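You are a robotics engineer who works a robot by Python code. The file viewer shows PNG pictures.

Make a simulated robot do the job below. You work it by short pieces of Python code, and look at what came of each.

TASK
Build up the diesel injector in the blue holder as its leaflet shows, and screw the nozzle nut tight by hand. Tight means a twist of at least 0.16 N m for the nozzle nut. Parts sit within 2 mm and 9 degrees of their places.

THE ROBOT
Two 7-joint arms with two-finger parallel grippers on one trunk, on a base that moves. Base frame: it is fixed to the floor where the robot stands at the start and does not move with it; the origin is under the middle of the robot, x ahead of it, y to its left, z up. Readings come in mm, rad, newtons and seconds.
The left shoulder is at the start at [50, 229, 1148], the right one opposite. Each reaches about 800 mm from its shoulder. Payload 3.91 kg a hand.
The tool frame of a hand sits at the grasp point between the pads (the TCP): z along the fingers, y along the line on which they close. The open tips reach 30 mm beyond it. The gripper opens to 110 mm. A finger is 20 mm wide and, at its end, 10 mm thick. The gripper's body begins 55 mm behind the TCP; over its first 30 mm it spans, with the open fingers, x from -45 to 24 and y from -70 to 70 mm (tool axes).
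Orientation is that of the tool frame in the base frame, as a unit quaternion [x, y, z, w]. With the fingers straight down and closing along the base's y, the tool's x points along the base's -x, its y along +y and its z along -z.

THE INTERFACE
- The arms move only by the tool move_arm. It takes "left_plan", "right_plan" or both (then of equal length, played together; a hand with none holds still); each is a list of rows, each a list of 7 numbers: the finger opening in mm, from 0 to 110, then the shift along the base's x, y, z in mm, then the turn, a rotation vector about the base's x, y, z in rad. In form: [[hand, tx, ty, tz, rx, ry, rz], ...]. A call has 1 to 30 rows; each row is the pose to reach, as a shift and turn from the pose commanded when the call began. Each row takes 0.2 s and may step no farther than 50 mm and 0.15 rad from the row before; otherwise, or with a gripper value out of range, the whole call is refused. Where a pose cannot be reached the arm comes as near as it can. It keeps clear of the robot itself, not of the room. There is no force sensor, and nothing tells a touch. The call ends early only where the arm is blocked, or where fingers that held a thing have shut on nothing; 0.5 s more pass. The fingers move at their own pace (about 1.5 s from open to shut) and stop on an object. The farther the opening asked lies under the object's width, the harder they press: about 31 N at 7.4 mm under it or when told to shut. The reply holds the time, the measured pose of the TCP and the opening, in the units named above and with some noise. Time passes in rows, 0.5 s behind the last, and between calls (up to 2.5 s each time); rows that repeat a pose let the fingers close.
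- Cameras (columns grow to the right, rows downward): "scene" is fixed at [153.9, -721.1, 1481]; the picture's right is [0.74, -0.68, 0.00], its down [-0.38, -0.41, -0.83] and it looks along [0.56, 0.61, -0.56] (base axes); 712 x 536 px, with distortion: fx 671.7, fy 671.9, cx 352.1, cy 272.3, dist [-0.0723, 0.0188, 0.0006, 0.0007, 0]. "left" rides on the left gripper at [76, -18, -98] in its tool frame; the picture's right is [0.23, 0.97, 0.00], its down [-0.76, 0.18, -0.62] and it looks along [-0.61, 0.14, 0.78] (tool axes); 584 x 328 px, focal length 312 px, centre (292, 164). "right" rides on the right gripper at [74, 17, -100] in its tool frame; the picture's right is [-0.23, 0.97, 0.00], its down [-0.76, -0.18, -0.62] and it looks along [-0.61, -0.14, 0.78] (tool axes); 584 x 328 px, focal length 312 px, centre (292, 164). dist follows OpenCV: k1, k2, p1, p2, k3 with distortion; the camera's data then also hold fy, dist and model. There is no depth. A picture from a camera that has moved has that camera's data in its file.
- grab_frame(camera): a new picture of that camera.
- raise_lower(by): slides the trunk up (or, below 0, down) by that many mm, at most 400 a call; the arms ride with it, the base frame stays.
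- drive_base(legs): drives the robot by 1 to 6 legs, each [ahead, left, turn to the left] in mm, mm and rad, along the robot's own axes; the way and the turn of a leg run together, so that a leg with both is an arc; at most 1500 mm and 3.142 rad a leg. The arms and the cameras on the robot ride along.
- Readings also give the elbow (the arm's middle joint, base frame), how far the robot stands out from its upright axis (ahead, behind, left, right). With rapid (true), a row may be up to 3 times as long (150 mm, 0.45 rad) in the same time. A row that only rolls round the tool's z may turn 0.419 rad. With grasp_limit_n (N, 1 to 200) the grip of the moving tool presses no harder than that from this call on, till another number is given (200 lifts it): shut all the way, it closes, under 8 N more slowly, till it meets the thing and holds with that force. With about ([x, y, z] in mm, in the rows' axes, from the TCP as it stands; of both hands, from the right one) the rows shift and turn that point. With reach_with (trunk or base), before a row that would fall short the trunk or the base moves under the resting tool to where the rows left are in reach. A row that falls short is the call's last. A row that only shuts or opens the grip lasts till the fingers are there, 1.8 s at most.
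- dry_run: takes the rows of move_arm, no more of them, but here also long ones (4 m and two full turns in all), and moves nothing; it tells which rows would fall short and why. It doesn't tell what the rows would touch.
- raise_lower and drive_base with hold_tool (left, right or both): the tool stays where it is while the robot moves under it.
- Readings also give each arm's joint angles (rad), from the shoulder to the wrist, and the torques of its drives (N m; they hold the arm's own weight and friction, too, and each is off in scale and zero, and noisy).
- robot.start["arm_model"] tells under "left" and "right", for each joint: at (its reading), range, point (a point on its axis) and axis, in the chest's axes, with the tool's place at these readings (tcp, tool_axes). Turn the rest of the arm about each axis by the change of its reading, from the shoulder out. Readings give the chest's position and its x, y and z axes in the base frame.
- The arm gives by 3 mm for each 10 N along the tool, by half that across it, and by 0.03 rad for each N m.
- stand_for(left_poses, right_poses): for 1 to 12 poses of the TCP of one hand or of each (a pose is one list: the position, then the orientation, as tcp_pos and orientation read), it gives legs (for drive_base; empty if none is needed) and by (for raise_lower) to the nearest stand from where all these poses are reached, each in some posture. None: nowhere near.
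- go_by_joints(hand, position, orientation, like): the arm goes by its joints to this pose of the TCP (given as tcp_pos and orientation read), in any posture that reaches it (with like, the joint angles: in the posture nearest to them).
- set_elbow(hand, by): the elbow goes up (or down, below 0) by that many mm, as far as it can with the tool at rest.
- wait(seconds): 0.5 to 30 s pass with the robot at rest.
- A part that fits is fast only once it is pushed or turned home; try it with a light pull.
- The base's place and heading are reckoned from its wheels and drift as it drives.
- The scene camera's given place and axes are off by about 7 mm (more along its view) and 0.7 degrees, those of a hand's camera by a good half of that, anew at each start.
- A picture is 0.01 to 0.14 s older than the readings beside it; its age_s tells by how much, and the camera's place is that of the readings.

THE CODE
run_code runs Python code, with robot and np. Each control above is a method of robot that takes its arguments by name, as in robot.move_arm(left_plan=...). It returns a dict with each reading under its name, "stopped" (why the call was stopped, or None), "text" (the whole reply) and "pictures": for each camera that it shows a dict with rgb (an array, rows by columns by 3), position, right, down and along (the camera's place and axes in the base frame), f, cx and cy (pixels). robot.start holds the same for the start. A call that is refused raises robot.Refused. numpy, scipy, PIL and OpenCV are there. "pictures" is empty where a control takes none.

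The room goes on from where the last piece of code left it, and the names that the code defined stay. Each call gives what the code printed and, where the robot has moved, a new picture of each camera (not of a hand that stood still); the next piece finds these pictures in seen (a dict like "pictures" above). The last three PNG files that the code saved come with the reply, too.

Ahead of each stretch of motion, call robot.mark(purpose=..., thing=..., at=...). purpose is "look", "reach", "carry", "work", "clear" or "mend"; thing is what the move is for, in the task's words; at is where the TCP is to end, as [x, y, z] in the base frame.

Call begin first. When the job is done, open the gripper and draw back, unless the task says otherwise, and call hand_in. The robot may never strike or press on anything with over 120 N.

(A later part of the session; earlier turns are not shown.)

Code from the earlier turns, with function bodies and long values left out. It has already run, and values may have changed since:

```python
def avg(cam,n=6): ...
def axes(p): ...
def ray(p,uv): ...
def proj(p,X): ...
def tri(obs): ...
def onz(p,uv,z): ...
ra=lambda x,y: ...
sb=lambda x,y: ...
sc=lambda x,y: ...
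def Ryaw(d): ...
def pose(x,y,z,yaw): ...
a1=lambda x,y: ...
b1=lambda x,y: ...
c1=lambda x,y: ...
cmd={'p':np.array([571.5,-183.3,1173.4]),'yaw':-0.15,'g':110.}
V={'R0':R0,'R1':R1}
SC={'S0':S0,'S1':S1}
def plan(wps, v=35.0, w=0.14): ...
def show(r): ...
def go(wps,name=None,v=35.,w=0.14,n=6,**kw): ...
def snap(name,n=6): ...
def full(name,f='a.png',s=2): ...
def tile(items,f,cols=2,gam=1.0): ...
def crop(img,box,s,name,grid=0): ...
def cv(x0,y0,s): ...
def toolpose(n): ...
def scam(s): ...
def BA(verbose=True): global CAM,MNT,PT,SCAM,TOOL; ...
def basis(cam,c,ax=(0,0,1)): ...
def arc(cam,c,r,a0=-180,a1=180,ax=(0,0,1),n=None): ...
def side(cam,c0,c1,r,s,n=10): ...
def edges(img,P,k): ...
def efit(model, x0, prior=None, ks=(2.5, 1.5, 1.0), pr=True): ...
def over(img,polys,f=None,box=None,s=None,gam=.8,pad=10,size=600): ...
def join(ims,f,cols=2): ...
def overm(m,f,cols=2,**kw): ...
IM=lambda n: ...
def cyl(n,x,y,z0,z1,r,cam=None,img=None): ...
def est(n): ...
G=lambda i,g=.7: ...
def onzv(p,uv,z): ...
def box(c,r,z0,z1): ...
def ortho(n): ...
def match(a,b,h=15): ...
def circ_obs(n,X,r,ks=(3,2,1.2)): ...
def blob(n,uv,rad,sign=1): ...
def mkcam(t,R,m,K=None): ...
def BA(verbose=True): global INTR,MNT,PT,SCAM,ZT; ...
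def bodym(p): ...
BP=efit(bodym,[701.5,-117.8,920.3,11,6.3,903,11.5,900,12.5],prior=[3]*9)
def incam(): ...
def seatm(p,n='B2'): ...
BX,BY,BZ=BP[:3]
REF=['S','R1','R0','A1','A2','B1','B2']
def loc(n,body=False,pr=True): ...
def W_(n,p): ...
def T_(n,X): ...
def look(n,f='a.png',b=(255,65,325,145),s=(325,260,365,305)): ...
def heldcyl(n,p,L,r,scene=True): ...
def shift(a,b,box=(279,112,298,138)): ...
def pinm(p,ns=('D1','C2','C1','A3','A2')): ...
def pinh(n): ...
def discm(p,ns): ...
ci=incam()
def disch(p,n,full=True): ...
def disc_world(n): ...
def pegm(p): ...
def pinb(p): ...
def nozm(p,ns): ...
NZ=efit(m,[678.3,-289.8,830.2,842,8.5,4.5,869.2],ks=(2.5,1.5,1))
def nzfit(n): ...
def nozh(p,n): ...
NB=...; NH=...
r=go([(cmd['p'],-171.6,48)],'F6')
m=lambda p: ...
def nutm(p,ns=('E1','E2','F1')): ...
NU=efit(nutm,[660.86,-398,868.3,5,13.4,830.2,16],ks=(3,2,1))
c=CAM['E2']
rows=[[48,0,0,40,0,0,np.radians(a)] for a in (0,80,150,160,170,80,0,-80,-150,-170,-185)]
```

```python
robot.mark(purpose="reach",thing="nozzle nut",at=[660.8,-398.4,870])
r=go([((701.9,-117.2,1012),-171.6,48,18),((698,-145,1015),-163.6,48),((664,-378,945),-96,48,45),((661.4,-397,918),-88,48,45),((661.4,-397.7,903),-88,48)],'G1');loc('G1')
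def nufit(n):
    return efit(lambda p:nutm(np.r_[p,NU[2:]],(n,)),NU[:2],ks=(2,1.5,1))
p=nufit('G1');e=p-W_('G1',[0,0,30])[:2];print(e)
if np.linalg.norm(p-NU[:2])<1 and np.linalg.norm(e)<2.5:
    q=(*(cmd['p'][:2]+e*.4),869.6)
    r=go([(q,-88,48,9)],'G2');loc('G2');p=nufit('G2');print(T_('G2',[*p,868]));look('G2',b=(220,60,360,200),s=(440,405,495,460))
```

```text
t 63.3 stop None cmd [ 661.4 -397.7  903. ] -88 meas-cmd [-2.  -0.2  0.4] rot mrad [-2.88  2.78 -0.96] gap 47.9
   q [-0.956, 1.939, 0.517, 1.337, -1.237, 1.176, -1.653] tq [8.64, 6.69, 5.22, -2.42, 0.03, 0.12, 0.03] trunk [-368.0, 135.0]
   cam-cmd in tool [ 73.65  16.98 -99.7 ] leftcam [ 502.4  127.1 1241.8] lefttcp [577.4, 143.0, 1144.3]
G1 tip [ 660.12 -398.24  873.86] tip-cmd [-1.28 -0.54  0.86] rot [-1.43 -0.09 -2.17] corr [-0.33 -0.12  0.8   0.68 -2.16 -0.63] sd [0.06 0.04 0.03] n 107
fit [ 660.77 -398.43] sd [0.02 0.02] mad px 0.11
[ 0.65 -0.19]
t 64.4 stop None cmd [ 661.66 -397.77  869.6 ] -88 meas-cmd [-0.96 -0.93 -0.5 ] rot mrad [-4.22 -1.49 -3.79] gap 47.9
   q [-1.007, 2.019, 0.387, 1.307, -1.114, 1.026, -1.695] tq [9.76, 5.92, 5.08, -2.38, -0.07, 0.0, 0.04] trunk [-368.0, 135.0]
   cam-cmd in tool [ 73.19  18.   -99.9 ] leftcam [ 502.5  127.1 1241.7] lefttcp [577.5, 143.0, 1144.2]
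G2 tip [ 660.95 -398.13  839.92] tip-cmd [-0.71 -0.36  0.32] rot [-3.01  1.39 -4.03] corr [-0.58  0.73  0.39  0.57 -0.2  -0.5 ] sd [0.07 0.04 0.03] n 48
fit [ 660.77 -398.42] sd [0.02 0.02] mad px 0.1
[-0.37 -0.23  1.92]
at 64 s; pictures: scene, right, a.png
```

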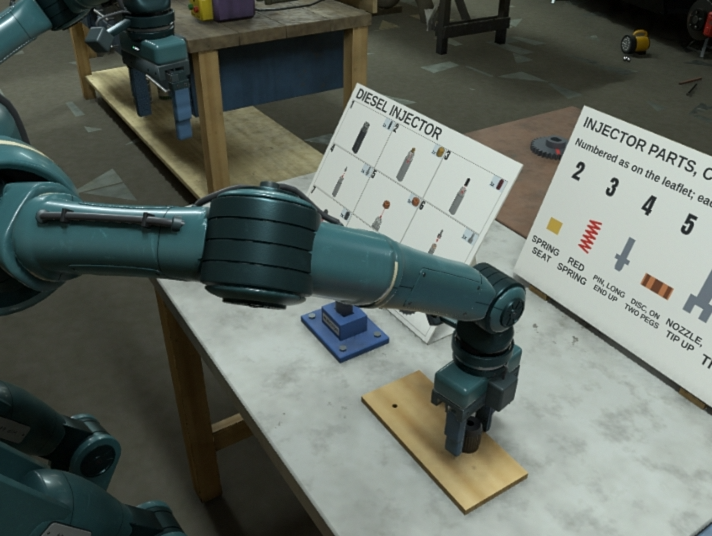

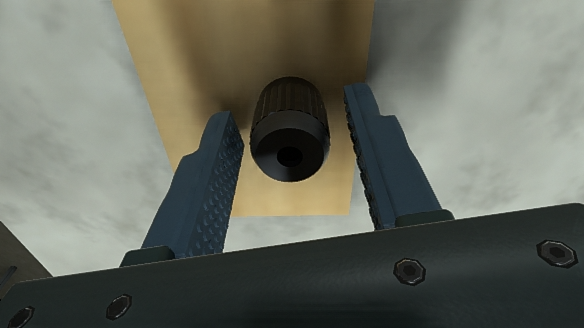

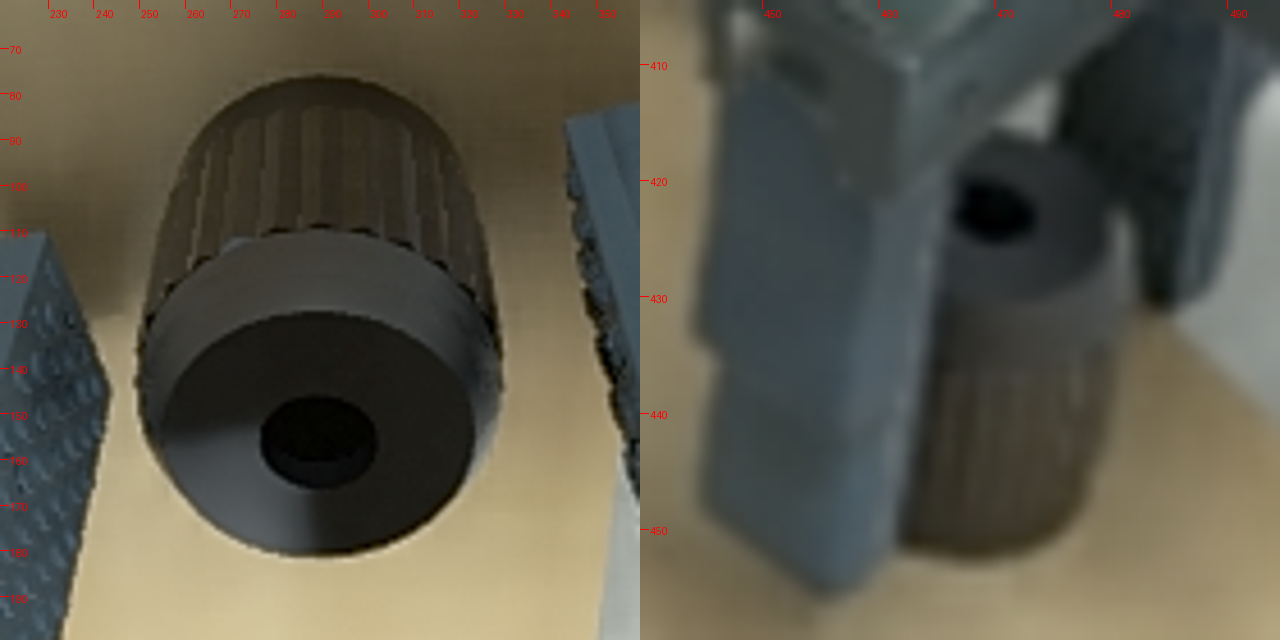

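```python
r=go([(cmd['p'],-88,0)],'G3',grasp_limit_n=16)
def nuth(p,n):
    x,y,z,x2,y2=p;i=IM(n);a=np.array([x,y,z]);b=np.array([x2,y2,z+37.9]);ax=b-a
    return [(i,arc(ci,a,13.03,-110,80,ax)),(i,arc(ci,a,13.03,150,210,ax)),(i,arc(ci,a,4.9,-90,90,ax)),(i,arc(ci,b,15.41,-65,60,ax))]
efit(lambda p:nuth(p,'G2'),[-.37,-.2,1.92,-.37,-.2],prior=[1,1,.01,1,1],ks=(2,1.5,1))
UH=efit(lambda p:nuth(p,'G3'),[-.37,0,1.92,-.37,0],prior=[1,1,.01,1,1],ks=(2,1.5,1))
wps=[((661.7,-397.8,895),-88,0,25),((665,-372,935),-80,0,48),((696,-160,1032),-3,0,45),((701.5,-120,1034),5,0,45),((701.8,-117.2,1028),10,0),((701.8,-117.2,1016),10,0,6)]
print(robot.dry_run(right_plan=plan(wps)[0])['text'])
if 29<r['right_finger_gap']<33 and np.abs(UH[:2]-UH[3:]).max()<.8:
    robot.mark(purpose="carry",thing="nozzle nut",at=[701.5,-117.8,959])
    r=go(wps,'G4');loc('G4',False)
    UH=efit(lambda p:nuth(p,'G4'),UH,prior=[1,1,.01,1,1],ks=(2,1.5,1))
    print('top',W_('G4',UH[:3]),'bottom',W_('G4',[*UH[3:],39.9]))
    look('G4',b=(220,10,360,190),s=(312,205,377,300))
```

```text
t 65.8 stop None cmd [ 661.66 -397.77  869.6 ] -88 meas-cmd [-0.86 -0.73 -0.1 ] rot mrad [-4.22 -1.49 -3.79] gap 30.0
   q [-1.007, 2.018, 0.389, 1.307, -1.115, 1.026, -1.693] tq [9.56, 5.6, 4.89, -2.6, 0.02, 0.0, -0.01] trunk [-368.0, 135.0]
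   cam-cmd in tool [  73.29   18.01 -100.3 ] leftcam [ 502.5  127.3 1241.8] lefttcp [577.4, 143.1, 1144.3]
fit [-0.44 -0.23  1.92 -0.14 -0.17] sd [0.02 0.02 0.01 0.04 0.05] mad px 0.1
fit [-0.42  0.06  1.92 -0.24  0.01] sd [0.03 0.03 0.01 0.04 0.06] mad px 0.1
every row is in reach
t 69.6 stop None cmd [ 701.8 -117.2 1016. ] 10 meas-cmd [-0.9 -1.1  1.3] rot mrad [-1.99 -0.17 -0.28] gap 30.0
   q [-0.86, 2.393, 0.75, 1.703, -1.089, 1.251, -2.656] tq [11.87, 3.41, 5.7, -2.59, -0.04, -0.03, 0.03] trunk [-368.0, 135.0]
   cam-cmd in tool [  74.63   16.71 -100.9 ] leftcam [ 502.6  127.2 1241.8] lefttcp [577.5, 143.0, 1144.3]
G4 tip [ 701.46 -117.85  986.69] tip-cmd [-0.34 -0.65  0.69] rot [ 1.18 -1.4   0.62] corr [ 0.26 -0.24 -0.39  0.2  -0.86  0.05] sd [0.05 0.05 0.03] n 234
fit [-0.37  0.09  1.92 -0.22  0.09] sd [0.05 0.04 0.01 0.04 0.05] mad px 0.04
top [ 701.77 -117.74 1014.77] bottom [ 701.67 -117.71  976.79]
at 70 s; pictures: scene, right, a.png
```

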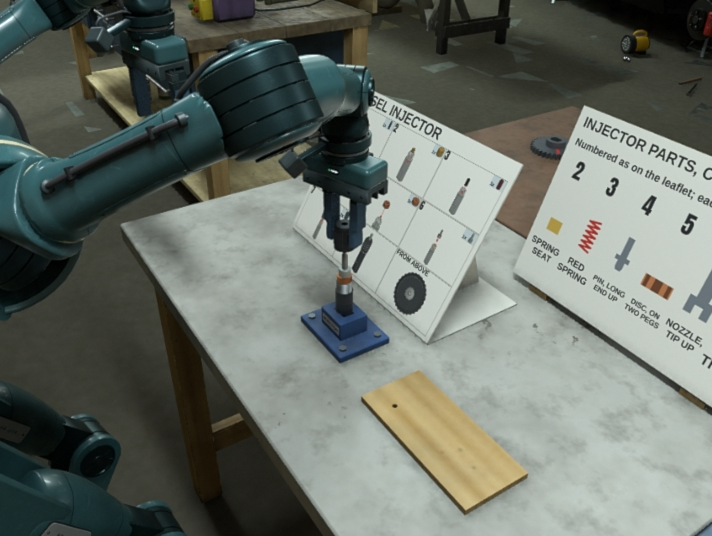

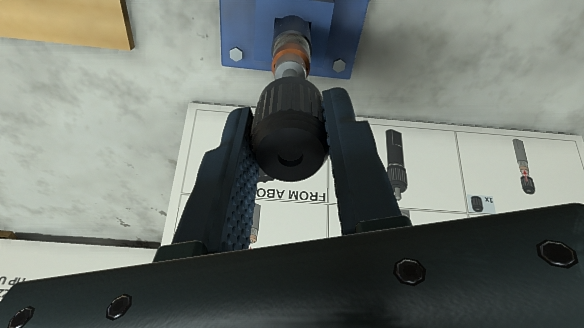

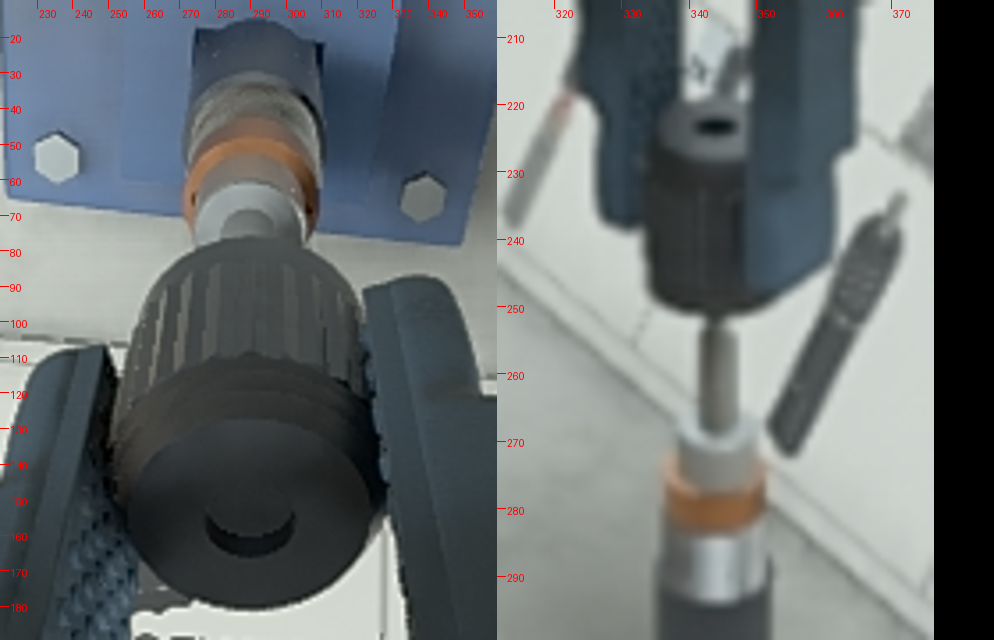

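```python
REF.append('G4');ortho('G4')
def nutstate(n):
    loc(n,False);U=efit(lambda p:nuth(p,n),UH,prior=[1,1,.01,1,1],ks=(2.5,1.5,1))
    print('top',W_(n,U[:3]),'bottom',W_(n,[*U[3:],U[2]+37.9]));return U
r=go([((701.8,-117.4,983),10,0,9),((701.8,-117.4,974.5),10,0,4.5)],'G5');nutstate('G5')
look('G5',b=(220,30,360,200),s=(312,225,377,310))
```

```text
t 71.3 stop None cmd [ 701.8 -117.4  974.5] 10 meas-cmd [-1.4 -0.5  0.3] rot mrad [-1.99 -0.17 -0.28] gap 30.0
   q [-0.932, 2.402, 0.717, 1.719, -1.138, 1.155, -2.634] tq [12.27, 2.39, 5.8, -2.28, 0.0, 0.04, 0.0] trunk [-368.0, 135.0]
   cam-cmd in tool [  74.55   16.6  -101.7 ] leftcam [ 502.5  127.2 1241.8] lefttcp [577.4, 143.0, 1144.3]
G5 tip [ 701.8  -117.94  945.05] tip-cmd [-0.   -0.54  0.55] rot [ 0.61 -1.55 -0.25] corr [ 0.65 -0.13 -0.71  1.02 -0.16 -0.61] sd [0.03 0.04 0.02] n 302
fit [-0.36  0.06  1.93 -0.21  0.16] sd [0.03 0.02 0.01 0.04 0.07] mad px 0.09
top [ 702.1  -117.84  973.13] bottom [ 702.   -117.74  935.23]
at 71 s; pictures: scene, right, a.png
```

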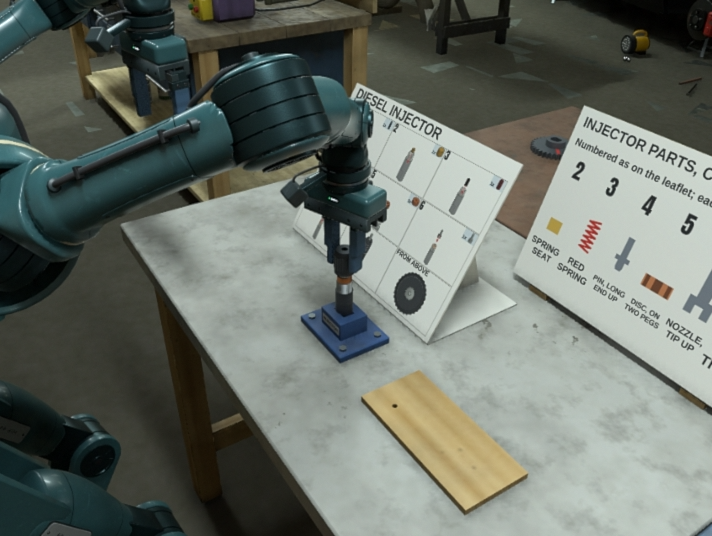

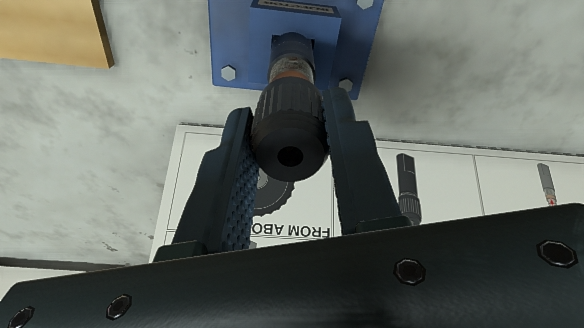

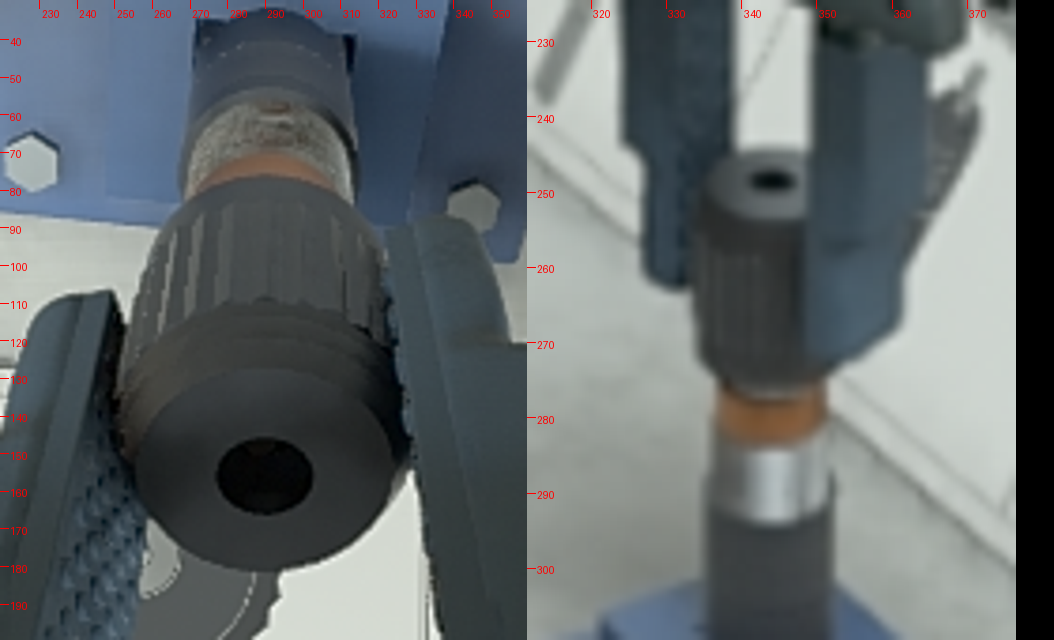

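```python
r=go([((701.55,-117.45,972.5),10,0),((701.55,-117.4,960),10,0,2.2)],'G6');nutstate('G6')
look('G6',b=(220,30,360,200),s=(312,225,377,310))
```

```text
t 73.0 stop None cmd [ 701.55 -117.4   960.  ] 10 meas-cmd [-0.25 -0.1  -1.4 ] rot mrad [-1.99 -0.17 -0.28] gap 30.0
   q [-0.96, 2.405, 0.705, 1.719, -1.155, 1.121, -2.628] tq [12.06, 3.03, 5.57, -2.65, -0.03, -0.02, 0.01] trunk [-368.0, 135.0]
   cam-cmd in tool [ 72.79  16.49 -99.2 ] leftcam [ 502.6  127.2 1241.8] lefttcp [577.5, 143.0, 1144.3]
G6 tip [ 702.   -118.35  929.8 ] tip-cmd [ 0.45 -0.95 -0.2 ] rot [ 0.14 -1.01 -0.13] corr [-0.26 -0.68  0.84  0.96 -1.11  0.54] sd [0.03 0.04 0.02] n 262
fit [-0.32  0.12  1.93 -0.02  0.34] sd [0.04 0.03 0.01 0.07 0.14] mad px 0.1
top [ 702.27 -118.19  957.87] bottom [ 701.97 -118.01  919.97]
at 73 s; pictures: scene, right, a.png
```

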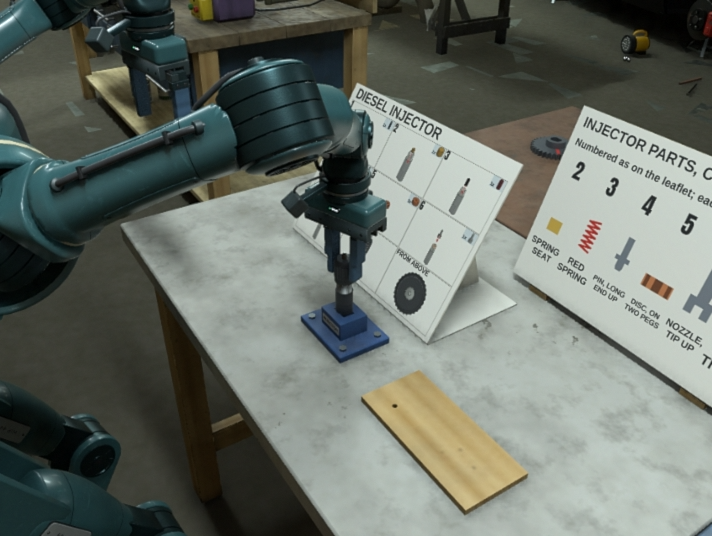

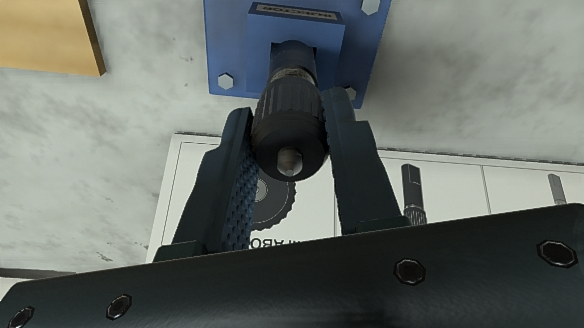

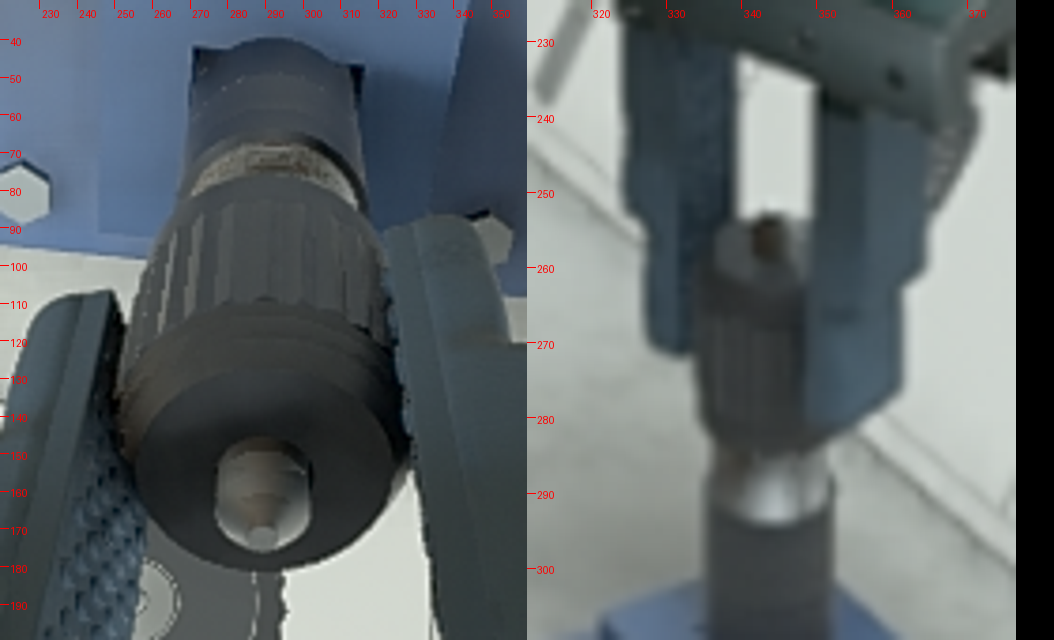

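```python
r=go([((701.3,-117.2,956),10,0,1.4)],'G7');nutstate('G7')
look('G7',b=(220,30,360,200),s=(312,225,377,310))
```

```text
t 74.0 stop None cmd [ 701.3 -117.2  956. ] 10 meas-cmd [-0.3 -0.5  1.1] rot mrad [-1.99 -0.17 -0.28] gap 30.0
   q [-0.967, 2.407, 0.702, 1.723, -1.161, 1.112, -2.623] tq [11.71, 2.53, 5.6, -2.67, -0.03, -0.08, -0.06] trunk [-368.0, 135.0]
   cam-cmd in tool [  73.18   16.86 -101.8 ] leftcam [ 502.6  127.2 1241.8] lefttcp [577.5, 143.0, 1144.3]
G7 tip [ 701.33 -117.82  926.48] tip-cmd [ 0.03 -0.62  0.48] rot [-0.17 -0.99  0.  ] corr [-0.46 -0.45 -1.09 -0.1  -0.3   0.69] sd [0.03 0.05 0.03] n 261
fit [-0.36  0.09  1.93 -0.05  0.45] sd [0.04 0.03 0.01 0.07 0.1 ] mad px 0.08
top [ 701.64 -117.67  954.56] bottom [ 701.31 -117.37  916.66]
at 74 s; pictures: scene, right, a.png
```

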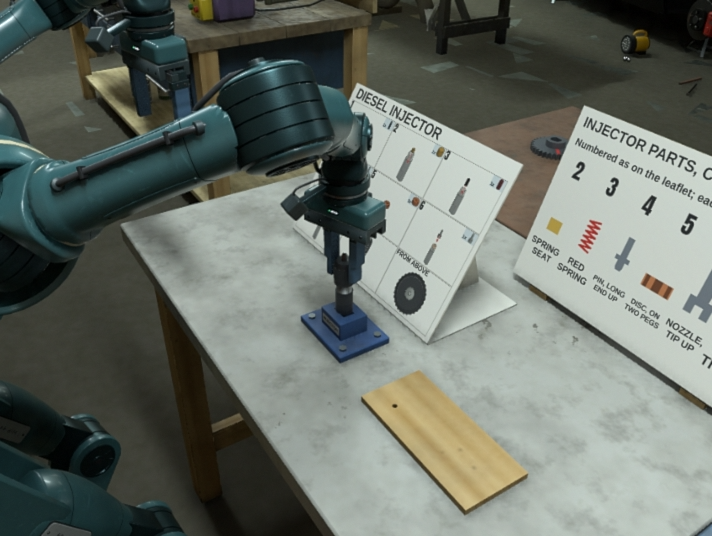

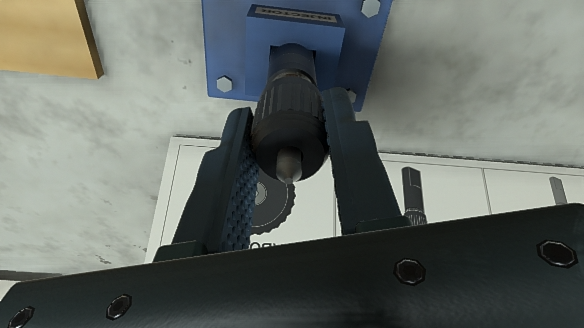

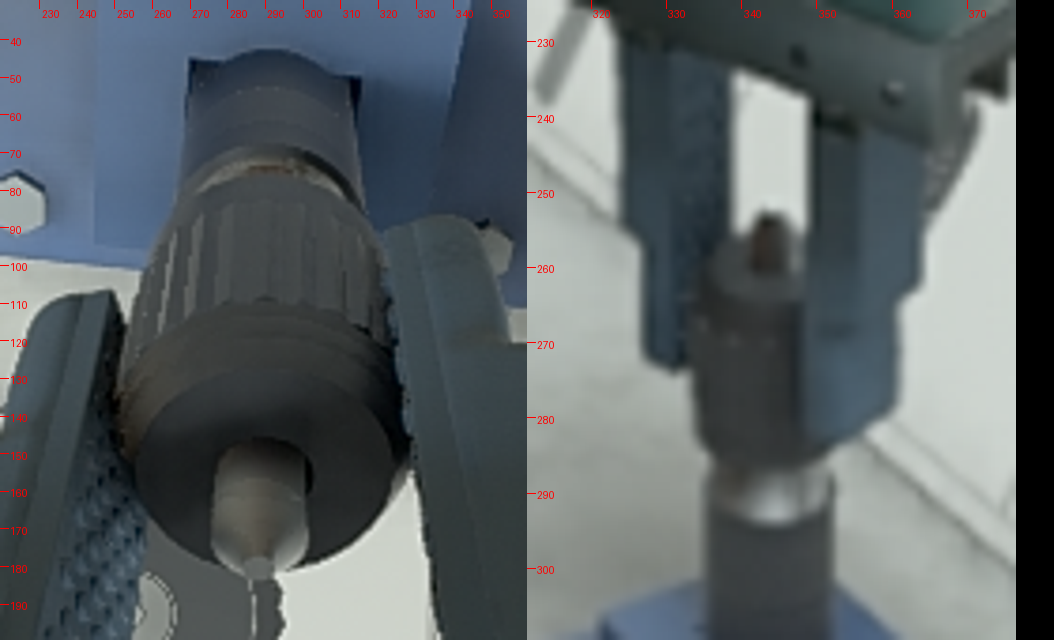

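```python
for k in range(3):
    n='G8_%d'%k
    r=go([((701.35,-117.3,cmd['p'][2]-3.2),10,0,1.6)],n);U=nutstate(n)
    dz=TOOL[n][0][2]-cmd['p'][2]
    if dz>1.3 or r['right_joint torques'][0]<10.9 or abs(U[0]-UH[0])>.3: break
look(n,b=(220,30,360,210),s=(312,225,377,310))
```

```text
t 74.8 stop None cmd [ 701.35 -117.3   952.8 ] 10 meas-cmd [-1.75 -0.4   1.9 ] rot mrad [-1.99 -0.17 -0.28] gap 30.0
   q [-0.97, 2.407, 0.7, 1.723, -1.162, 1.108, -2.623] tq [10.56, 2.8, 4.93, -2.4, -0.1, -0.26, -0.01] trunk [-368.0, 135.0]
   cam-cmd in tool [  74.18   17.24 -101.7 ] leftcam [ 502.3  127.3 1241.9] lefttcp [577.3, 143.1, 1144.4]
G8_0 tip [ 701.22 -117.94  924.36] tip-cmd [-0.13 -0.64  1.56] rot [-0.27 -0.9  -0.25] corr [ 0.63 -0.7  -0.22 -0.3  -0.73 -0.45] sd [0.03 0.05 0.02] n 258
fit [-0.34  0.07  1.92 -0.13  0.51] sd [0.04 0.03 0.01 0.06 0.12] mad px 0.08
top [ 701.52 -117.8   952.43] bottom [ 701.27 -117.42  914.53]
at 75 s; pictures: scene, a.png
```

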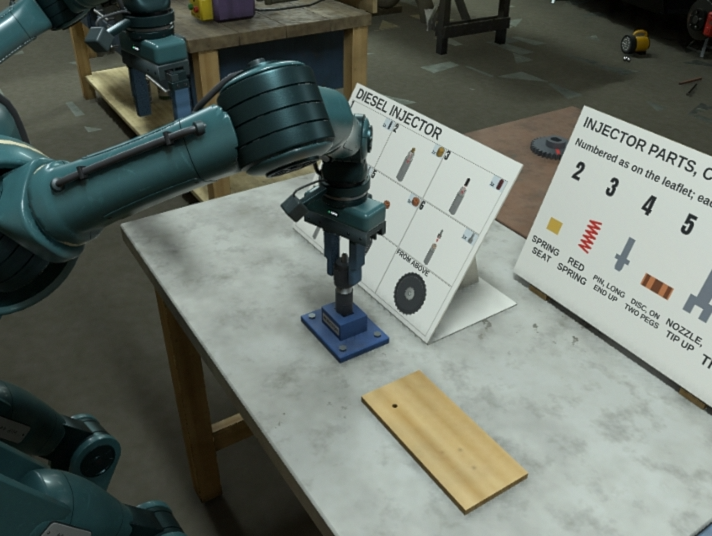

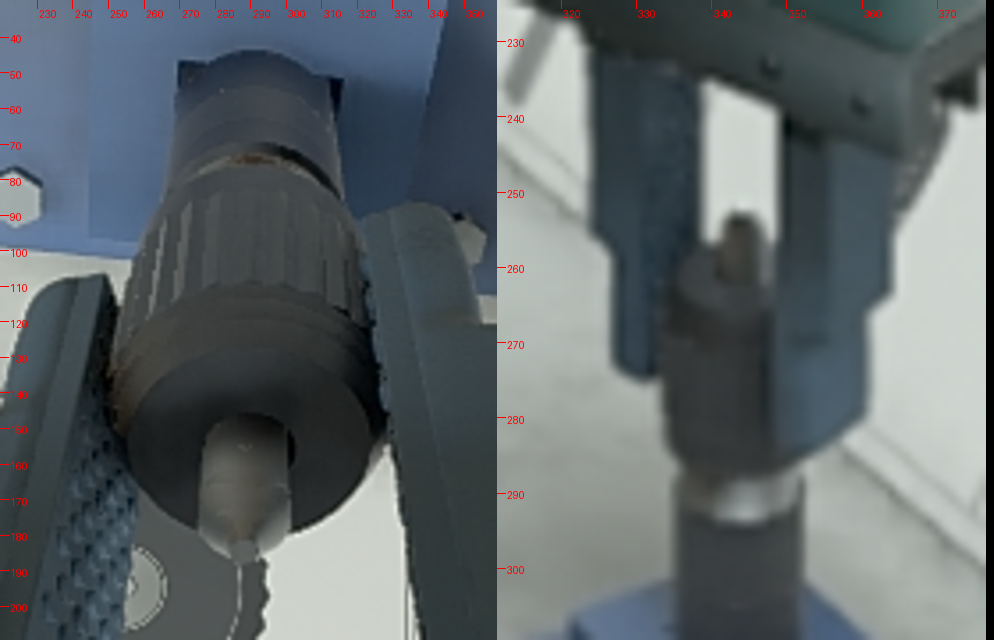

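```python
robot.mark(purpose="work",thing="nozzle nut",at=[701.6,-117.8,950])
def cen(yaw,off): return np.array([701.8,-117.1])-Ryaw(yaw).apply([off[0],off[1],0])[:2]
def turn(y1,dz,name,off=(-.3,.1),w=.3,**kw):
    y0=cmd['yaw'];z0=cmd['p'][2]
    for ww in (w,.145):
        n=int(np.ceil(abs(np.radians(y1-y0))/ww))
        wps=[((*cen(y0+(y1-y0)*i/n,off),z0+dz*i/n),y0+(y1-y0)*i/n,cmd['g']) for i in range(1,n+1)]
        try: return go(wps,name,w=1,**kw)
        except robot.Refused as e: print('refused',e)
r=turn(-150,-1.2,'H1');U=nutstate('H1')
look('H1',b=(220,30,360,210),s=(312,225,377,310))
```

```text
t 77.2 stop None cmd [ 702.01 -116.86  951.6 ] -150.0 meas-cmd [-0.41 -0.14  2.7 ] rot mrad [-0.52  1.93 -1.62] gap 29.9
   q [-0.913, 2.47, 0.599, 1.717, -1.079, 1.044, 0.134] tq [10.79, 2.99, 4.0, -1.99, 0.03, -0.05, 0.06] trunk [-368.0, 135.0]
   cam-cmd in tool [  74.6    17.36 -101.  ] leftcam [ 502.3  127.3 1241.9] lefttcp [577.3, 143.1, 1144.4]
H1 tip [ 701.61 -117.48  923.76] tip-cmd [-0.4  -0.62  2.16] rot [-1.9   1.06 -3.47] corr [-0.48 -0.73  0.44 -1.87 -0.68  0.13] sd [0.08 0.1  0.04] n 110
fit [-0.38  0.13  1.93  0.14  0.12] sd [0.03 0.04 0.01 0.09 0.14] mad px 0.13
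top [ 701.38 -117.73  951.84] bottom [ 701.78 -117.54  913.93]
at 77 s; pictures: scene, right, a.png
```

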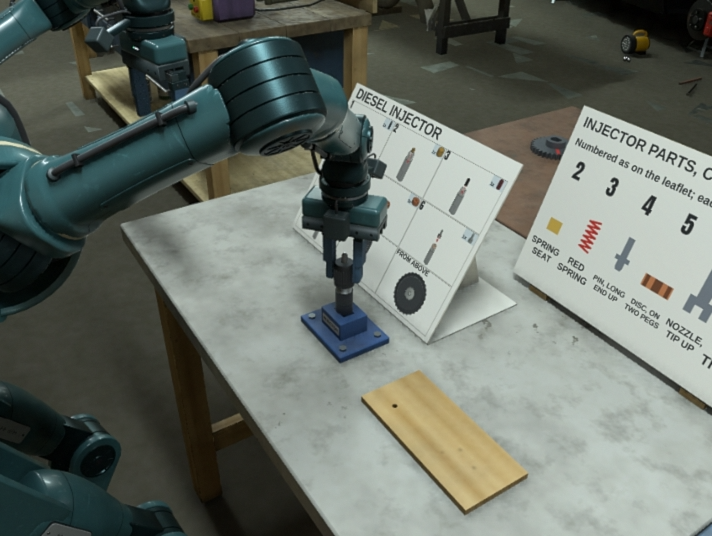

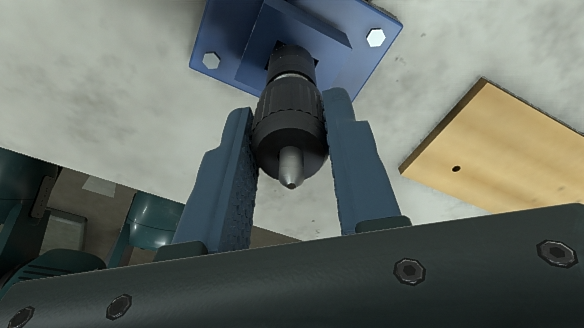

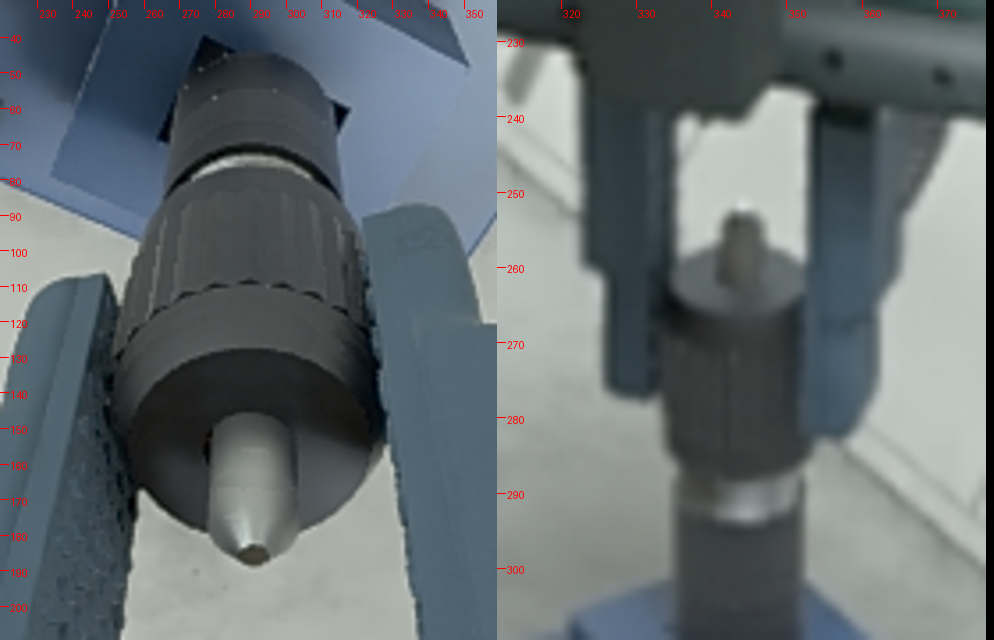

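```python
r=turn(-300,-.2,'H2',w=.34);U=nutstate('H2');print([l for l in r['text'].split('\n') if 'allow' in l])
look('H2',b=(220,30,360,210),s=(312,225,377,310))
```

```text
t 79.2 stop None cmd [ 701.74 -117.41  951.4 ] -300.0 meas-cmd [-1.44 -0.89  2.3 ] rot mrad [-1.73 -1.   -4.44] gap 29.9
   q [-0.881, 2.508, 0.538, 1.719, -1.025, 1.0, 2.726] tq [11.06, 3.33, 4.5, -2.64, 0.06, -0.48, 0.05] trunk [-368.0, 135.0]
   cam-cmd in tool [  72.77   17.26 -101.2 ] leftcam [ 502.1  127.2 1241.9] lefttcp [577.0, 143.0, 1144.4]
H2 tip [ 701.66 -117.73  922.98] tip-cmd [-0.07 -0.32  1.58] rot [-1.89  0.07 -4.  ] corr [ 0.05 -0.44 -0.01 -0.63  0.53  0.85] sd [0.14 0.08 0.17] n 88
fit [-0.32  0.06  1.92  0.08  0.18] sd [0.04 0.02 0.01 0.06 0.09] mad px 0.09
top [ 701.78 -117.37  951.05] bottom [ 701.46 -117.73  913.15]
["right joints allow a turn about the tool's z of: [0.349, -5.76]"]
at 79 s; pictures: scene, right, a.png
```

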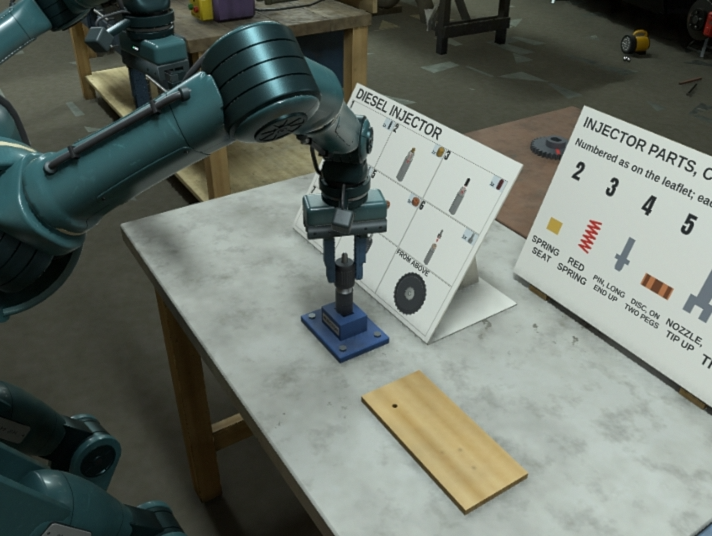

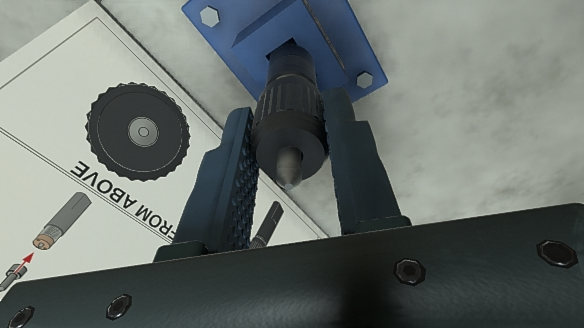

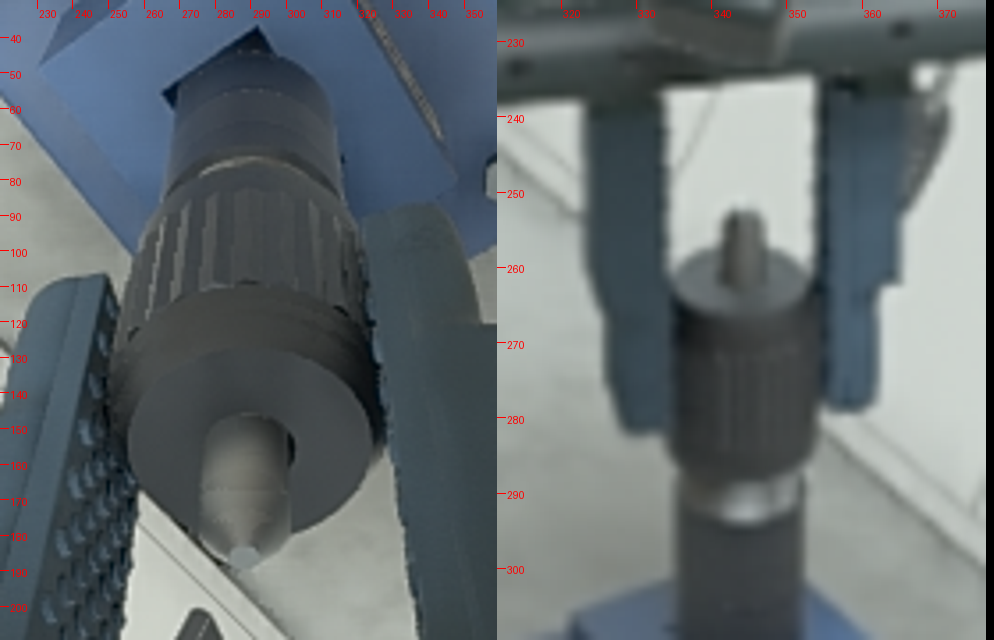

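```python
def nutz(n):
    loc(n,False)
    m=lambda p:[(IM(n),arc(CAM[n],(p[0],p[1],p[2]),13.03,-100,80)),(IM(n),arc(CAM[n],(p[0],p[1],p[2]-37.9),15.41,-60,60))]
    o=[]
    z=efit(lambda p:m([BX,BY,p[0]]),[NZT],ks=(3,2,1))[0];return z
def regrip(name,ztop,F=10,y=15):
    p=cmd['p'].copy();q=(*cen(y,(0,0)),ztop+1.3)
    return go([(p,cmd['yaw'],42),(q,y,42),(q,y,42),(q,y,0)],name,w=.4,grasp_limit_n=F)
NZT=951.05
r=regrip('J0',NZT);NZT=nutz('J0');off=T_('J0',[BX,BY,935]);print('off',off)
look('J0','b.png',b=(220,30,360,210),s=(312,225,377,310))
if abs(NZT-951)<1 and abs(off[0])<1.2:
    r=turn(-300,-1.4,'J1',off=(off[0],0),w=.35);NZT-=1.3;NZT=nutz('J1');print(shift('J0','J1',(268,88,310,116)))
    look('J1',b=(220,30,360,210),s=(312,225,377,310))
```

```text
t 84.3 stop None cmd [ 701.8  -117.1   952.35] 15 meas-cmd [-1.2  -1.2   0.95] rot mrad [-1.98 -0.26  3.04] gap 30.8
   q [-1.07, 2.342, 0.853, 1.717, -1.26, 1.203, -2.676] tq [11.87, 2.48, 5.69, -1.95, -0.07, 0.11, 0.0] trunk [-368.0, 135.0]
   cam-cmd in tool [  73.48   16.69 -102.15] leftcam [ 502.5  127.3 1241.8] lefttcp [577.4, 143.1, 1144.3]
J0 tip [ 702.02 -117.98  922.78] tip-cmd [ 0.22 -0.88  0.43] rot [-1.76  1.21  1.54] corr [ 0.54 -0.31 -1.12 -0.55 -0.57 -0.82] sd [0.03 0.05 0.02] n 221
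fit [951.25] sd [0.1] mad px 0.08
off [ 0.43  0.29 17.78]
t 88.0 stop None cmd [ 702.01 -116.73  950.95] -300.0 meas-cmd [0.09 0.83 0.95] rot mrad [-4.2  -4.74 -6.17] gap 30.8
   q [-0.881, 2.52, 0.527, 1.721, -1.021, 0.986, 2.731] tq [12.45, 2.81, 4.47, -2.97, 0.14, -0.01, 0.02] trunk [-368.0, 135.0]
   cam-cmd in tool [  71.99   17.34 -101.65] leftcam [ 502.5  127.1 1241.7] lefttcp [577.4, 142.9, 1144.2]
J1 tip [ 702.15 -116.06  921.42] tip-cmd [0.14 0.67 0.47] rot [-3.35 -2.52 -5.98] corr [-0.82 -0.31 -0.89 -0.3   0.46  1.58] sd [0.15 0.08 0.17] n 88
fit [950.85] sd [0.12] mad px 0.05
(array([-0.8,  2.4]), 0.6149271726608276)
at 88 s; pictures: scene, b.png, a.png
```

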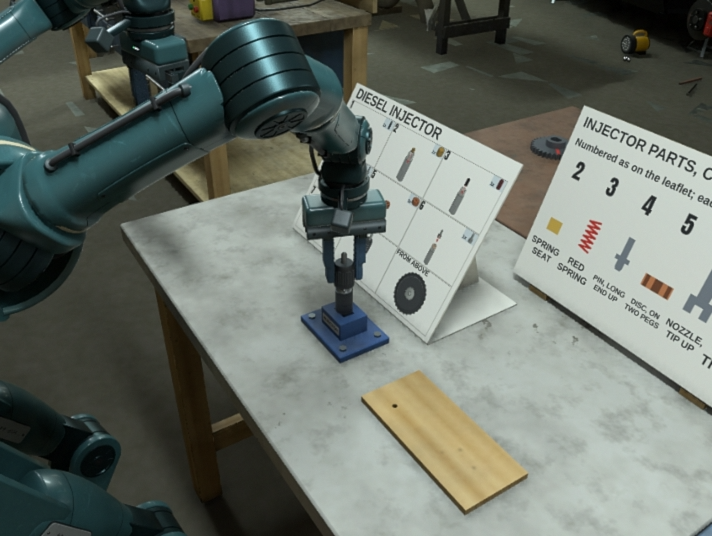

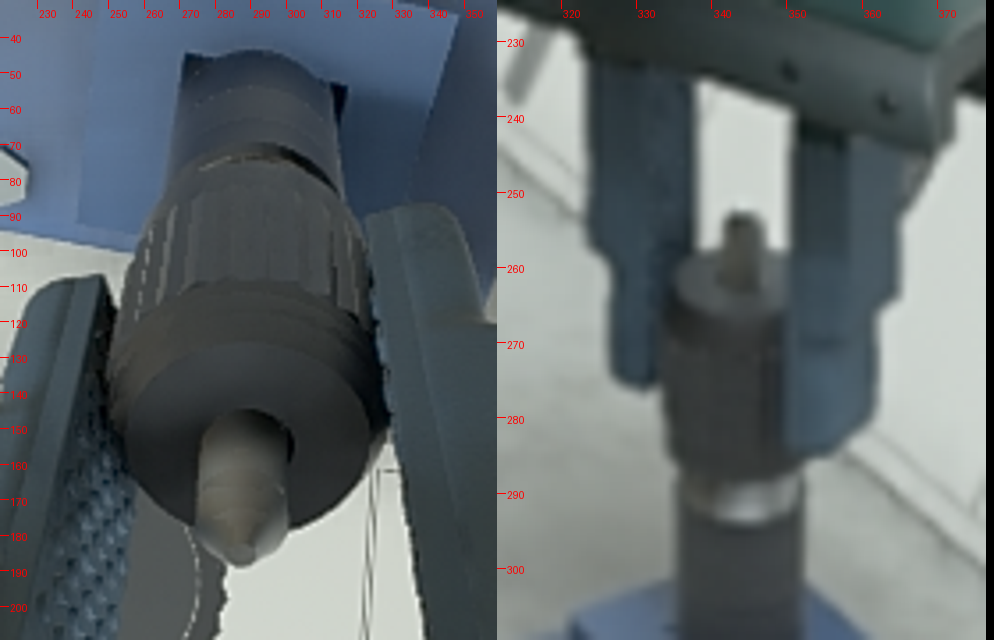

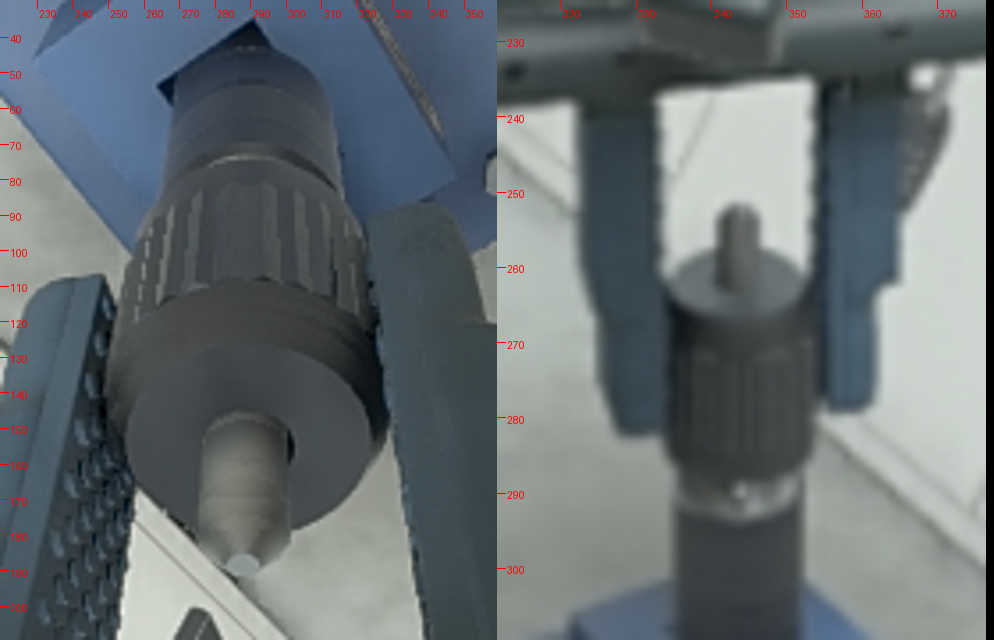

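```python
def stack(n,pr=True):
    i=IM(n);c=CAM[n];si=SC[n]['rgb']
    def m(p):
        T=np.array(p[:3]);ax=np.array([p[3]/1e3,p[4]/1e3,1.]);tip=T+ax*p[5]+[p[6],p[7],0];th=T+ax*(p[5]-66.1)
        return [(i,arc(c,T,13.03,-100,80,ax)),(i,arc(c,T-37.9*ax,15.41,-60,60,ax)),(i,arc(c,tip,1.5,n=14)),(i,arc(c,T+[p[6],p[7],0],4.9,-50,50,ax))]+[(i,side(c,T+[p[6],p[7],4],tip-6*ax,4.47,s,6)) for s in (1,-1)]+\
               [(si,arc(SCAM,th,BP[6],-55,55,ax))]+[(si,side(SCAM,th-26*ax,th-4*ax,13.2,s)) for s in (1,-1)]+[(i,side(c,th-26*ax,th-8*ax,13.3,s)) for s in (1,-1)]
    t=W_(n,[0,0,1.6]);a=(t[:2]-[BX,BY])/110*1e3
    x0=np.r_[t,a,968.2-NZT,.1,-.3]
    p=efit(m,x0,prior=[2,2,2,20,20,2,.4,.4],ks=(2.5,1.5,1,1),pr=pr)
    if pr: print(n,'nut top',p[:3],'lean mrad',p[3:5],'protrusion',round(p[5],2),'nozzle tip z',round(p[2]+p[5],2))
    return p,m(p)
for n,NZT in (('G8_0',952.4),('H1',951.8),('H2',951.1),('J0',951.1),('J1',949.8)): p,mm=stack(n)
overm(mm,'a.png',size=700)
join([crop(G(SC[n]['rgb']),(322,245,367,325),9,None,10) for n in ('G4','H2','J1')],'b.png',3)
```

```text
fit [ 701.77 -117.83  952.03    5.87   -3.57   16.29   -0.29   -0.38] sd [0.13 0.04 0.21 2.05 0.83 0.13 0.1  0.06] mad px 0.1
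G8_0 nut top [ 701.77 -117.83  952.03] lean mrad [ 5.87 -3.57] protrusion 16.29 nozzle tip z 968.32
fit [ 701.31 -117.72  951.9    -4.93   -1.62   16.34    0.38   -0.32] sd [0.08 0.04 0.15 1.51 0.89 0.09 0.06 0.05] mad px 0.1
H1 nut top [ 701.31 -117.72  951.9 ] lean mrad [-4.93 -1.62] protrusion 16.34 nozzle tip z 968.23
fit [ 701.6  -117.57  951.64    3.81    2.07   16.55    0.08   -0.34] sd [0.1  0.11 0.25 1.36 1.59 0.12 0.06 0.07] mad px 0.1
H2 nut top [ 701.6  -117.57  951.64] lean mrad [3.81 2.07] protrusion 16.55 nozzle tip z 968.19
fit [ 701.54 -117.97  951.36    0.84   -3.43   16.97   -0.16   -0.44] sd [0.13 0.05 0.2  2.07 0.92 0.09 0.08 0.06] mad px 0.1
J0 nut top [ 701.54 -117.97  951.36] lean mrad [ 0.84 -3.43] protrusion 16.97 nozzle tip z 968.33
fit [ 701.6  -116.47  950.53    5.92   12.26   17.5     0.22   -0.15] sd [0.1  0.12 0.25 1.38 1.68 0.11 0.06 0.07] mad px 0.15
J1 nut top [ 701.6  -116.47  950.53] lean mrad [ 5.92 12.26] protrusion 17.5 nozzle tip z 968.04
at 88 s; pictures: a.png, b.png
```

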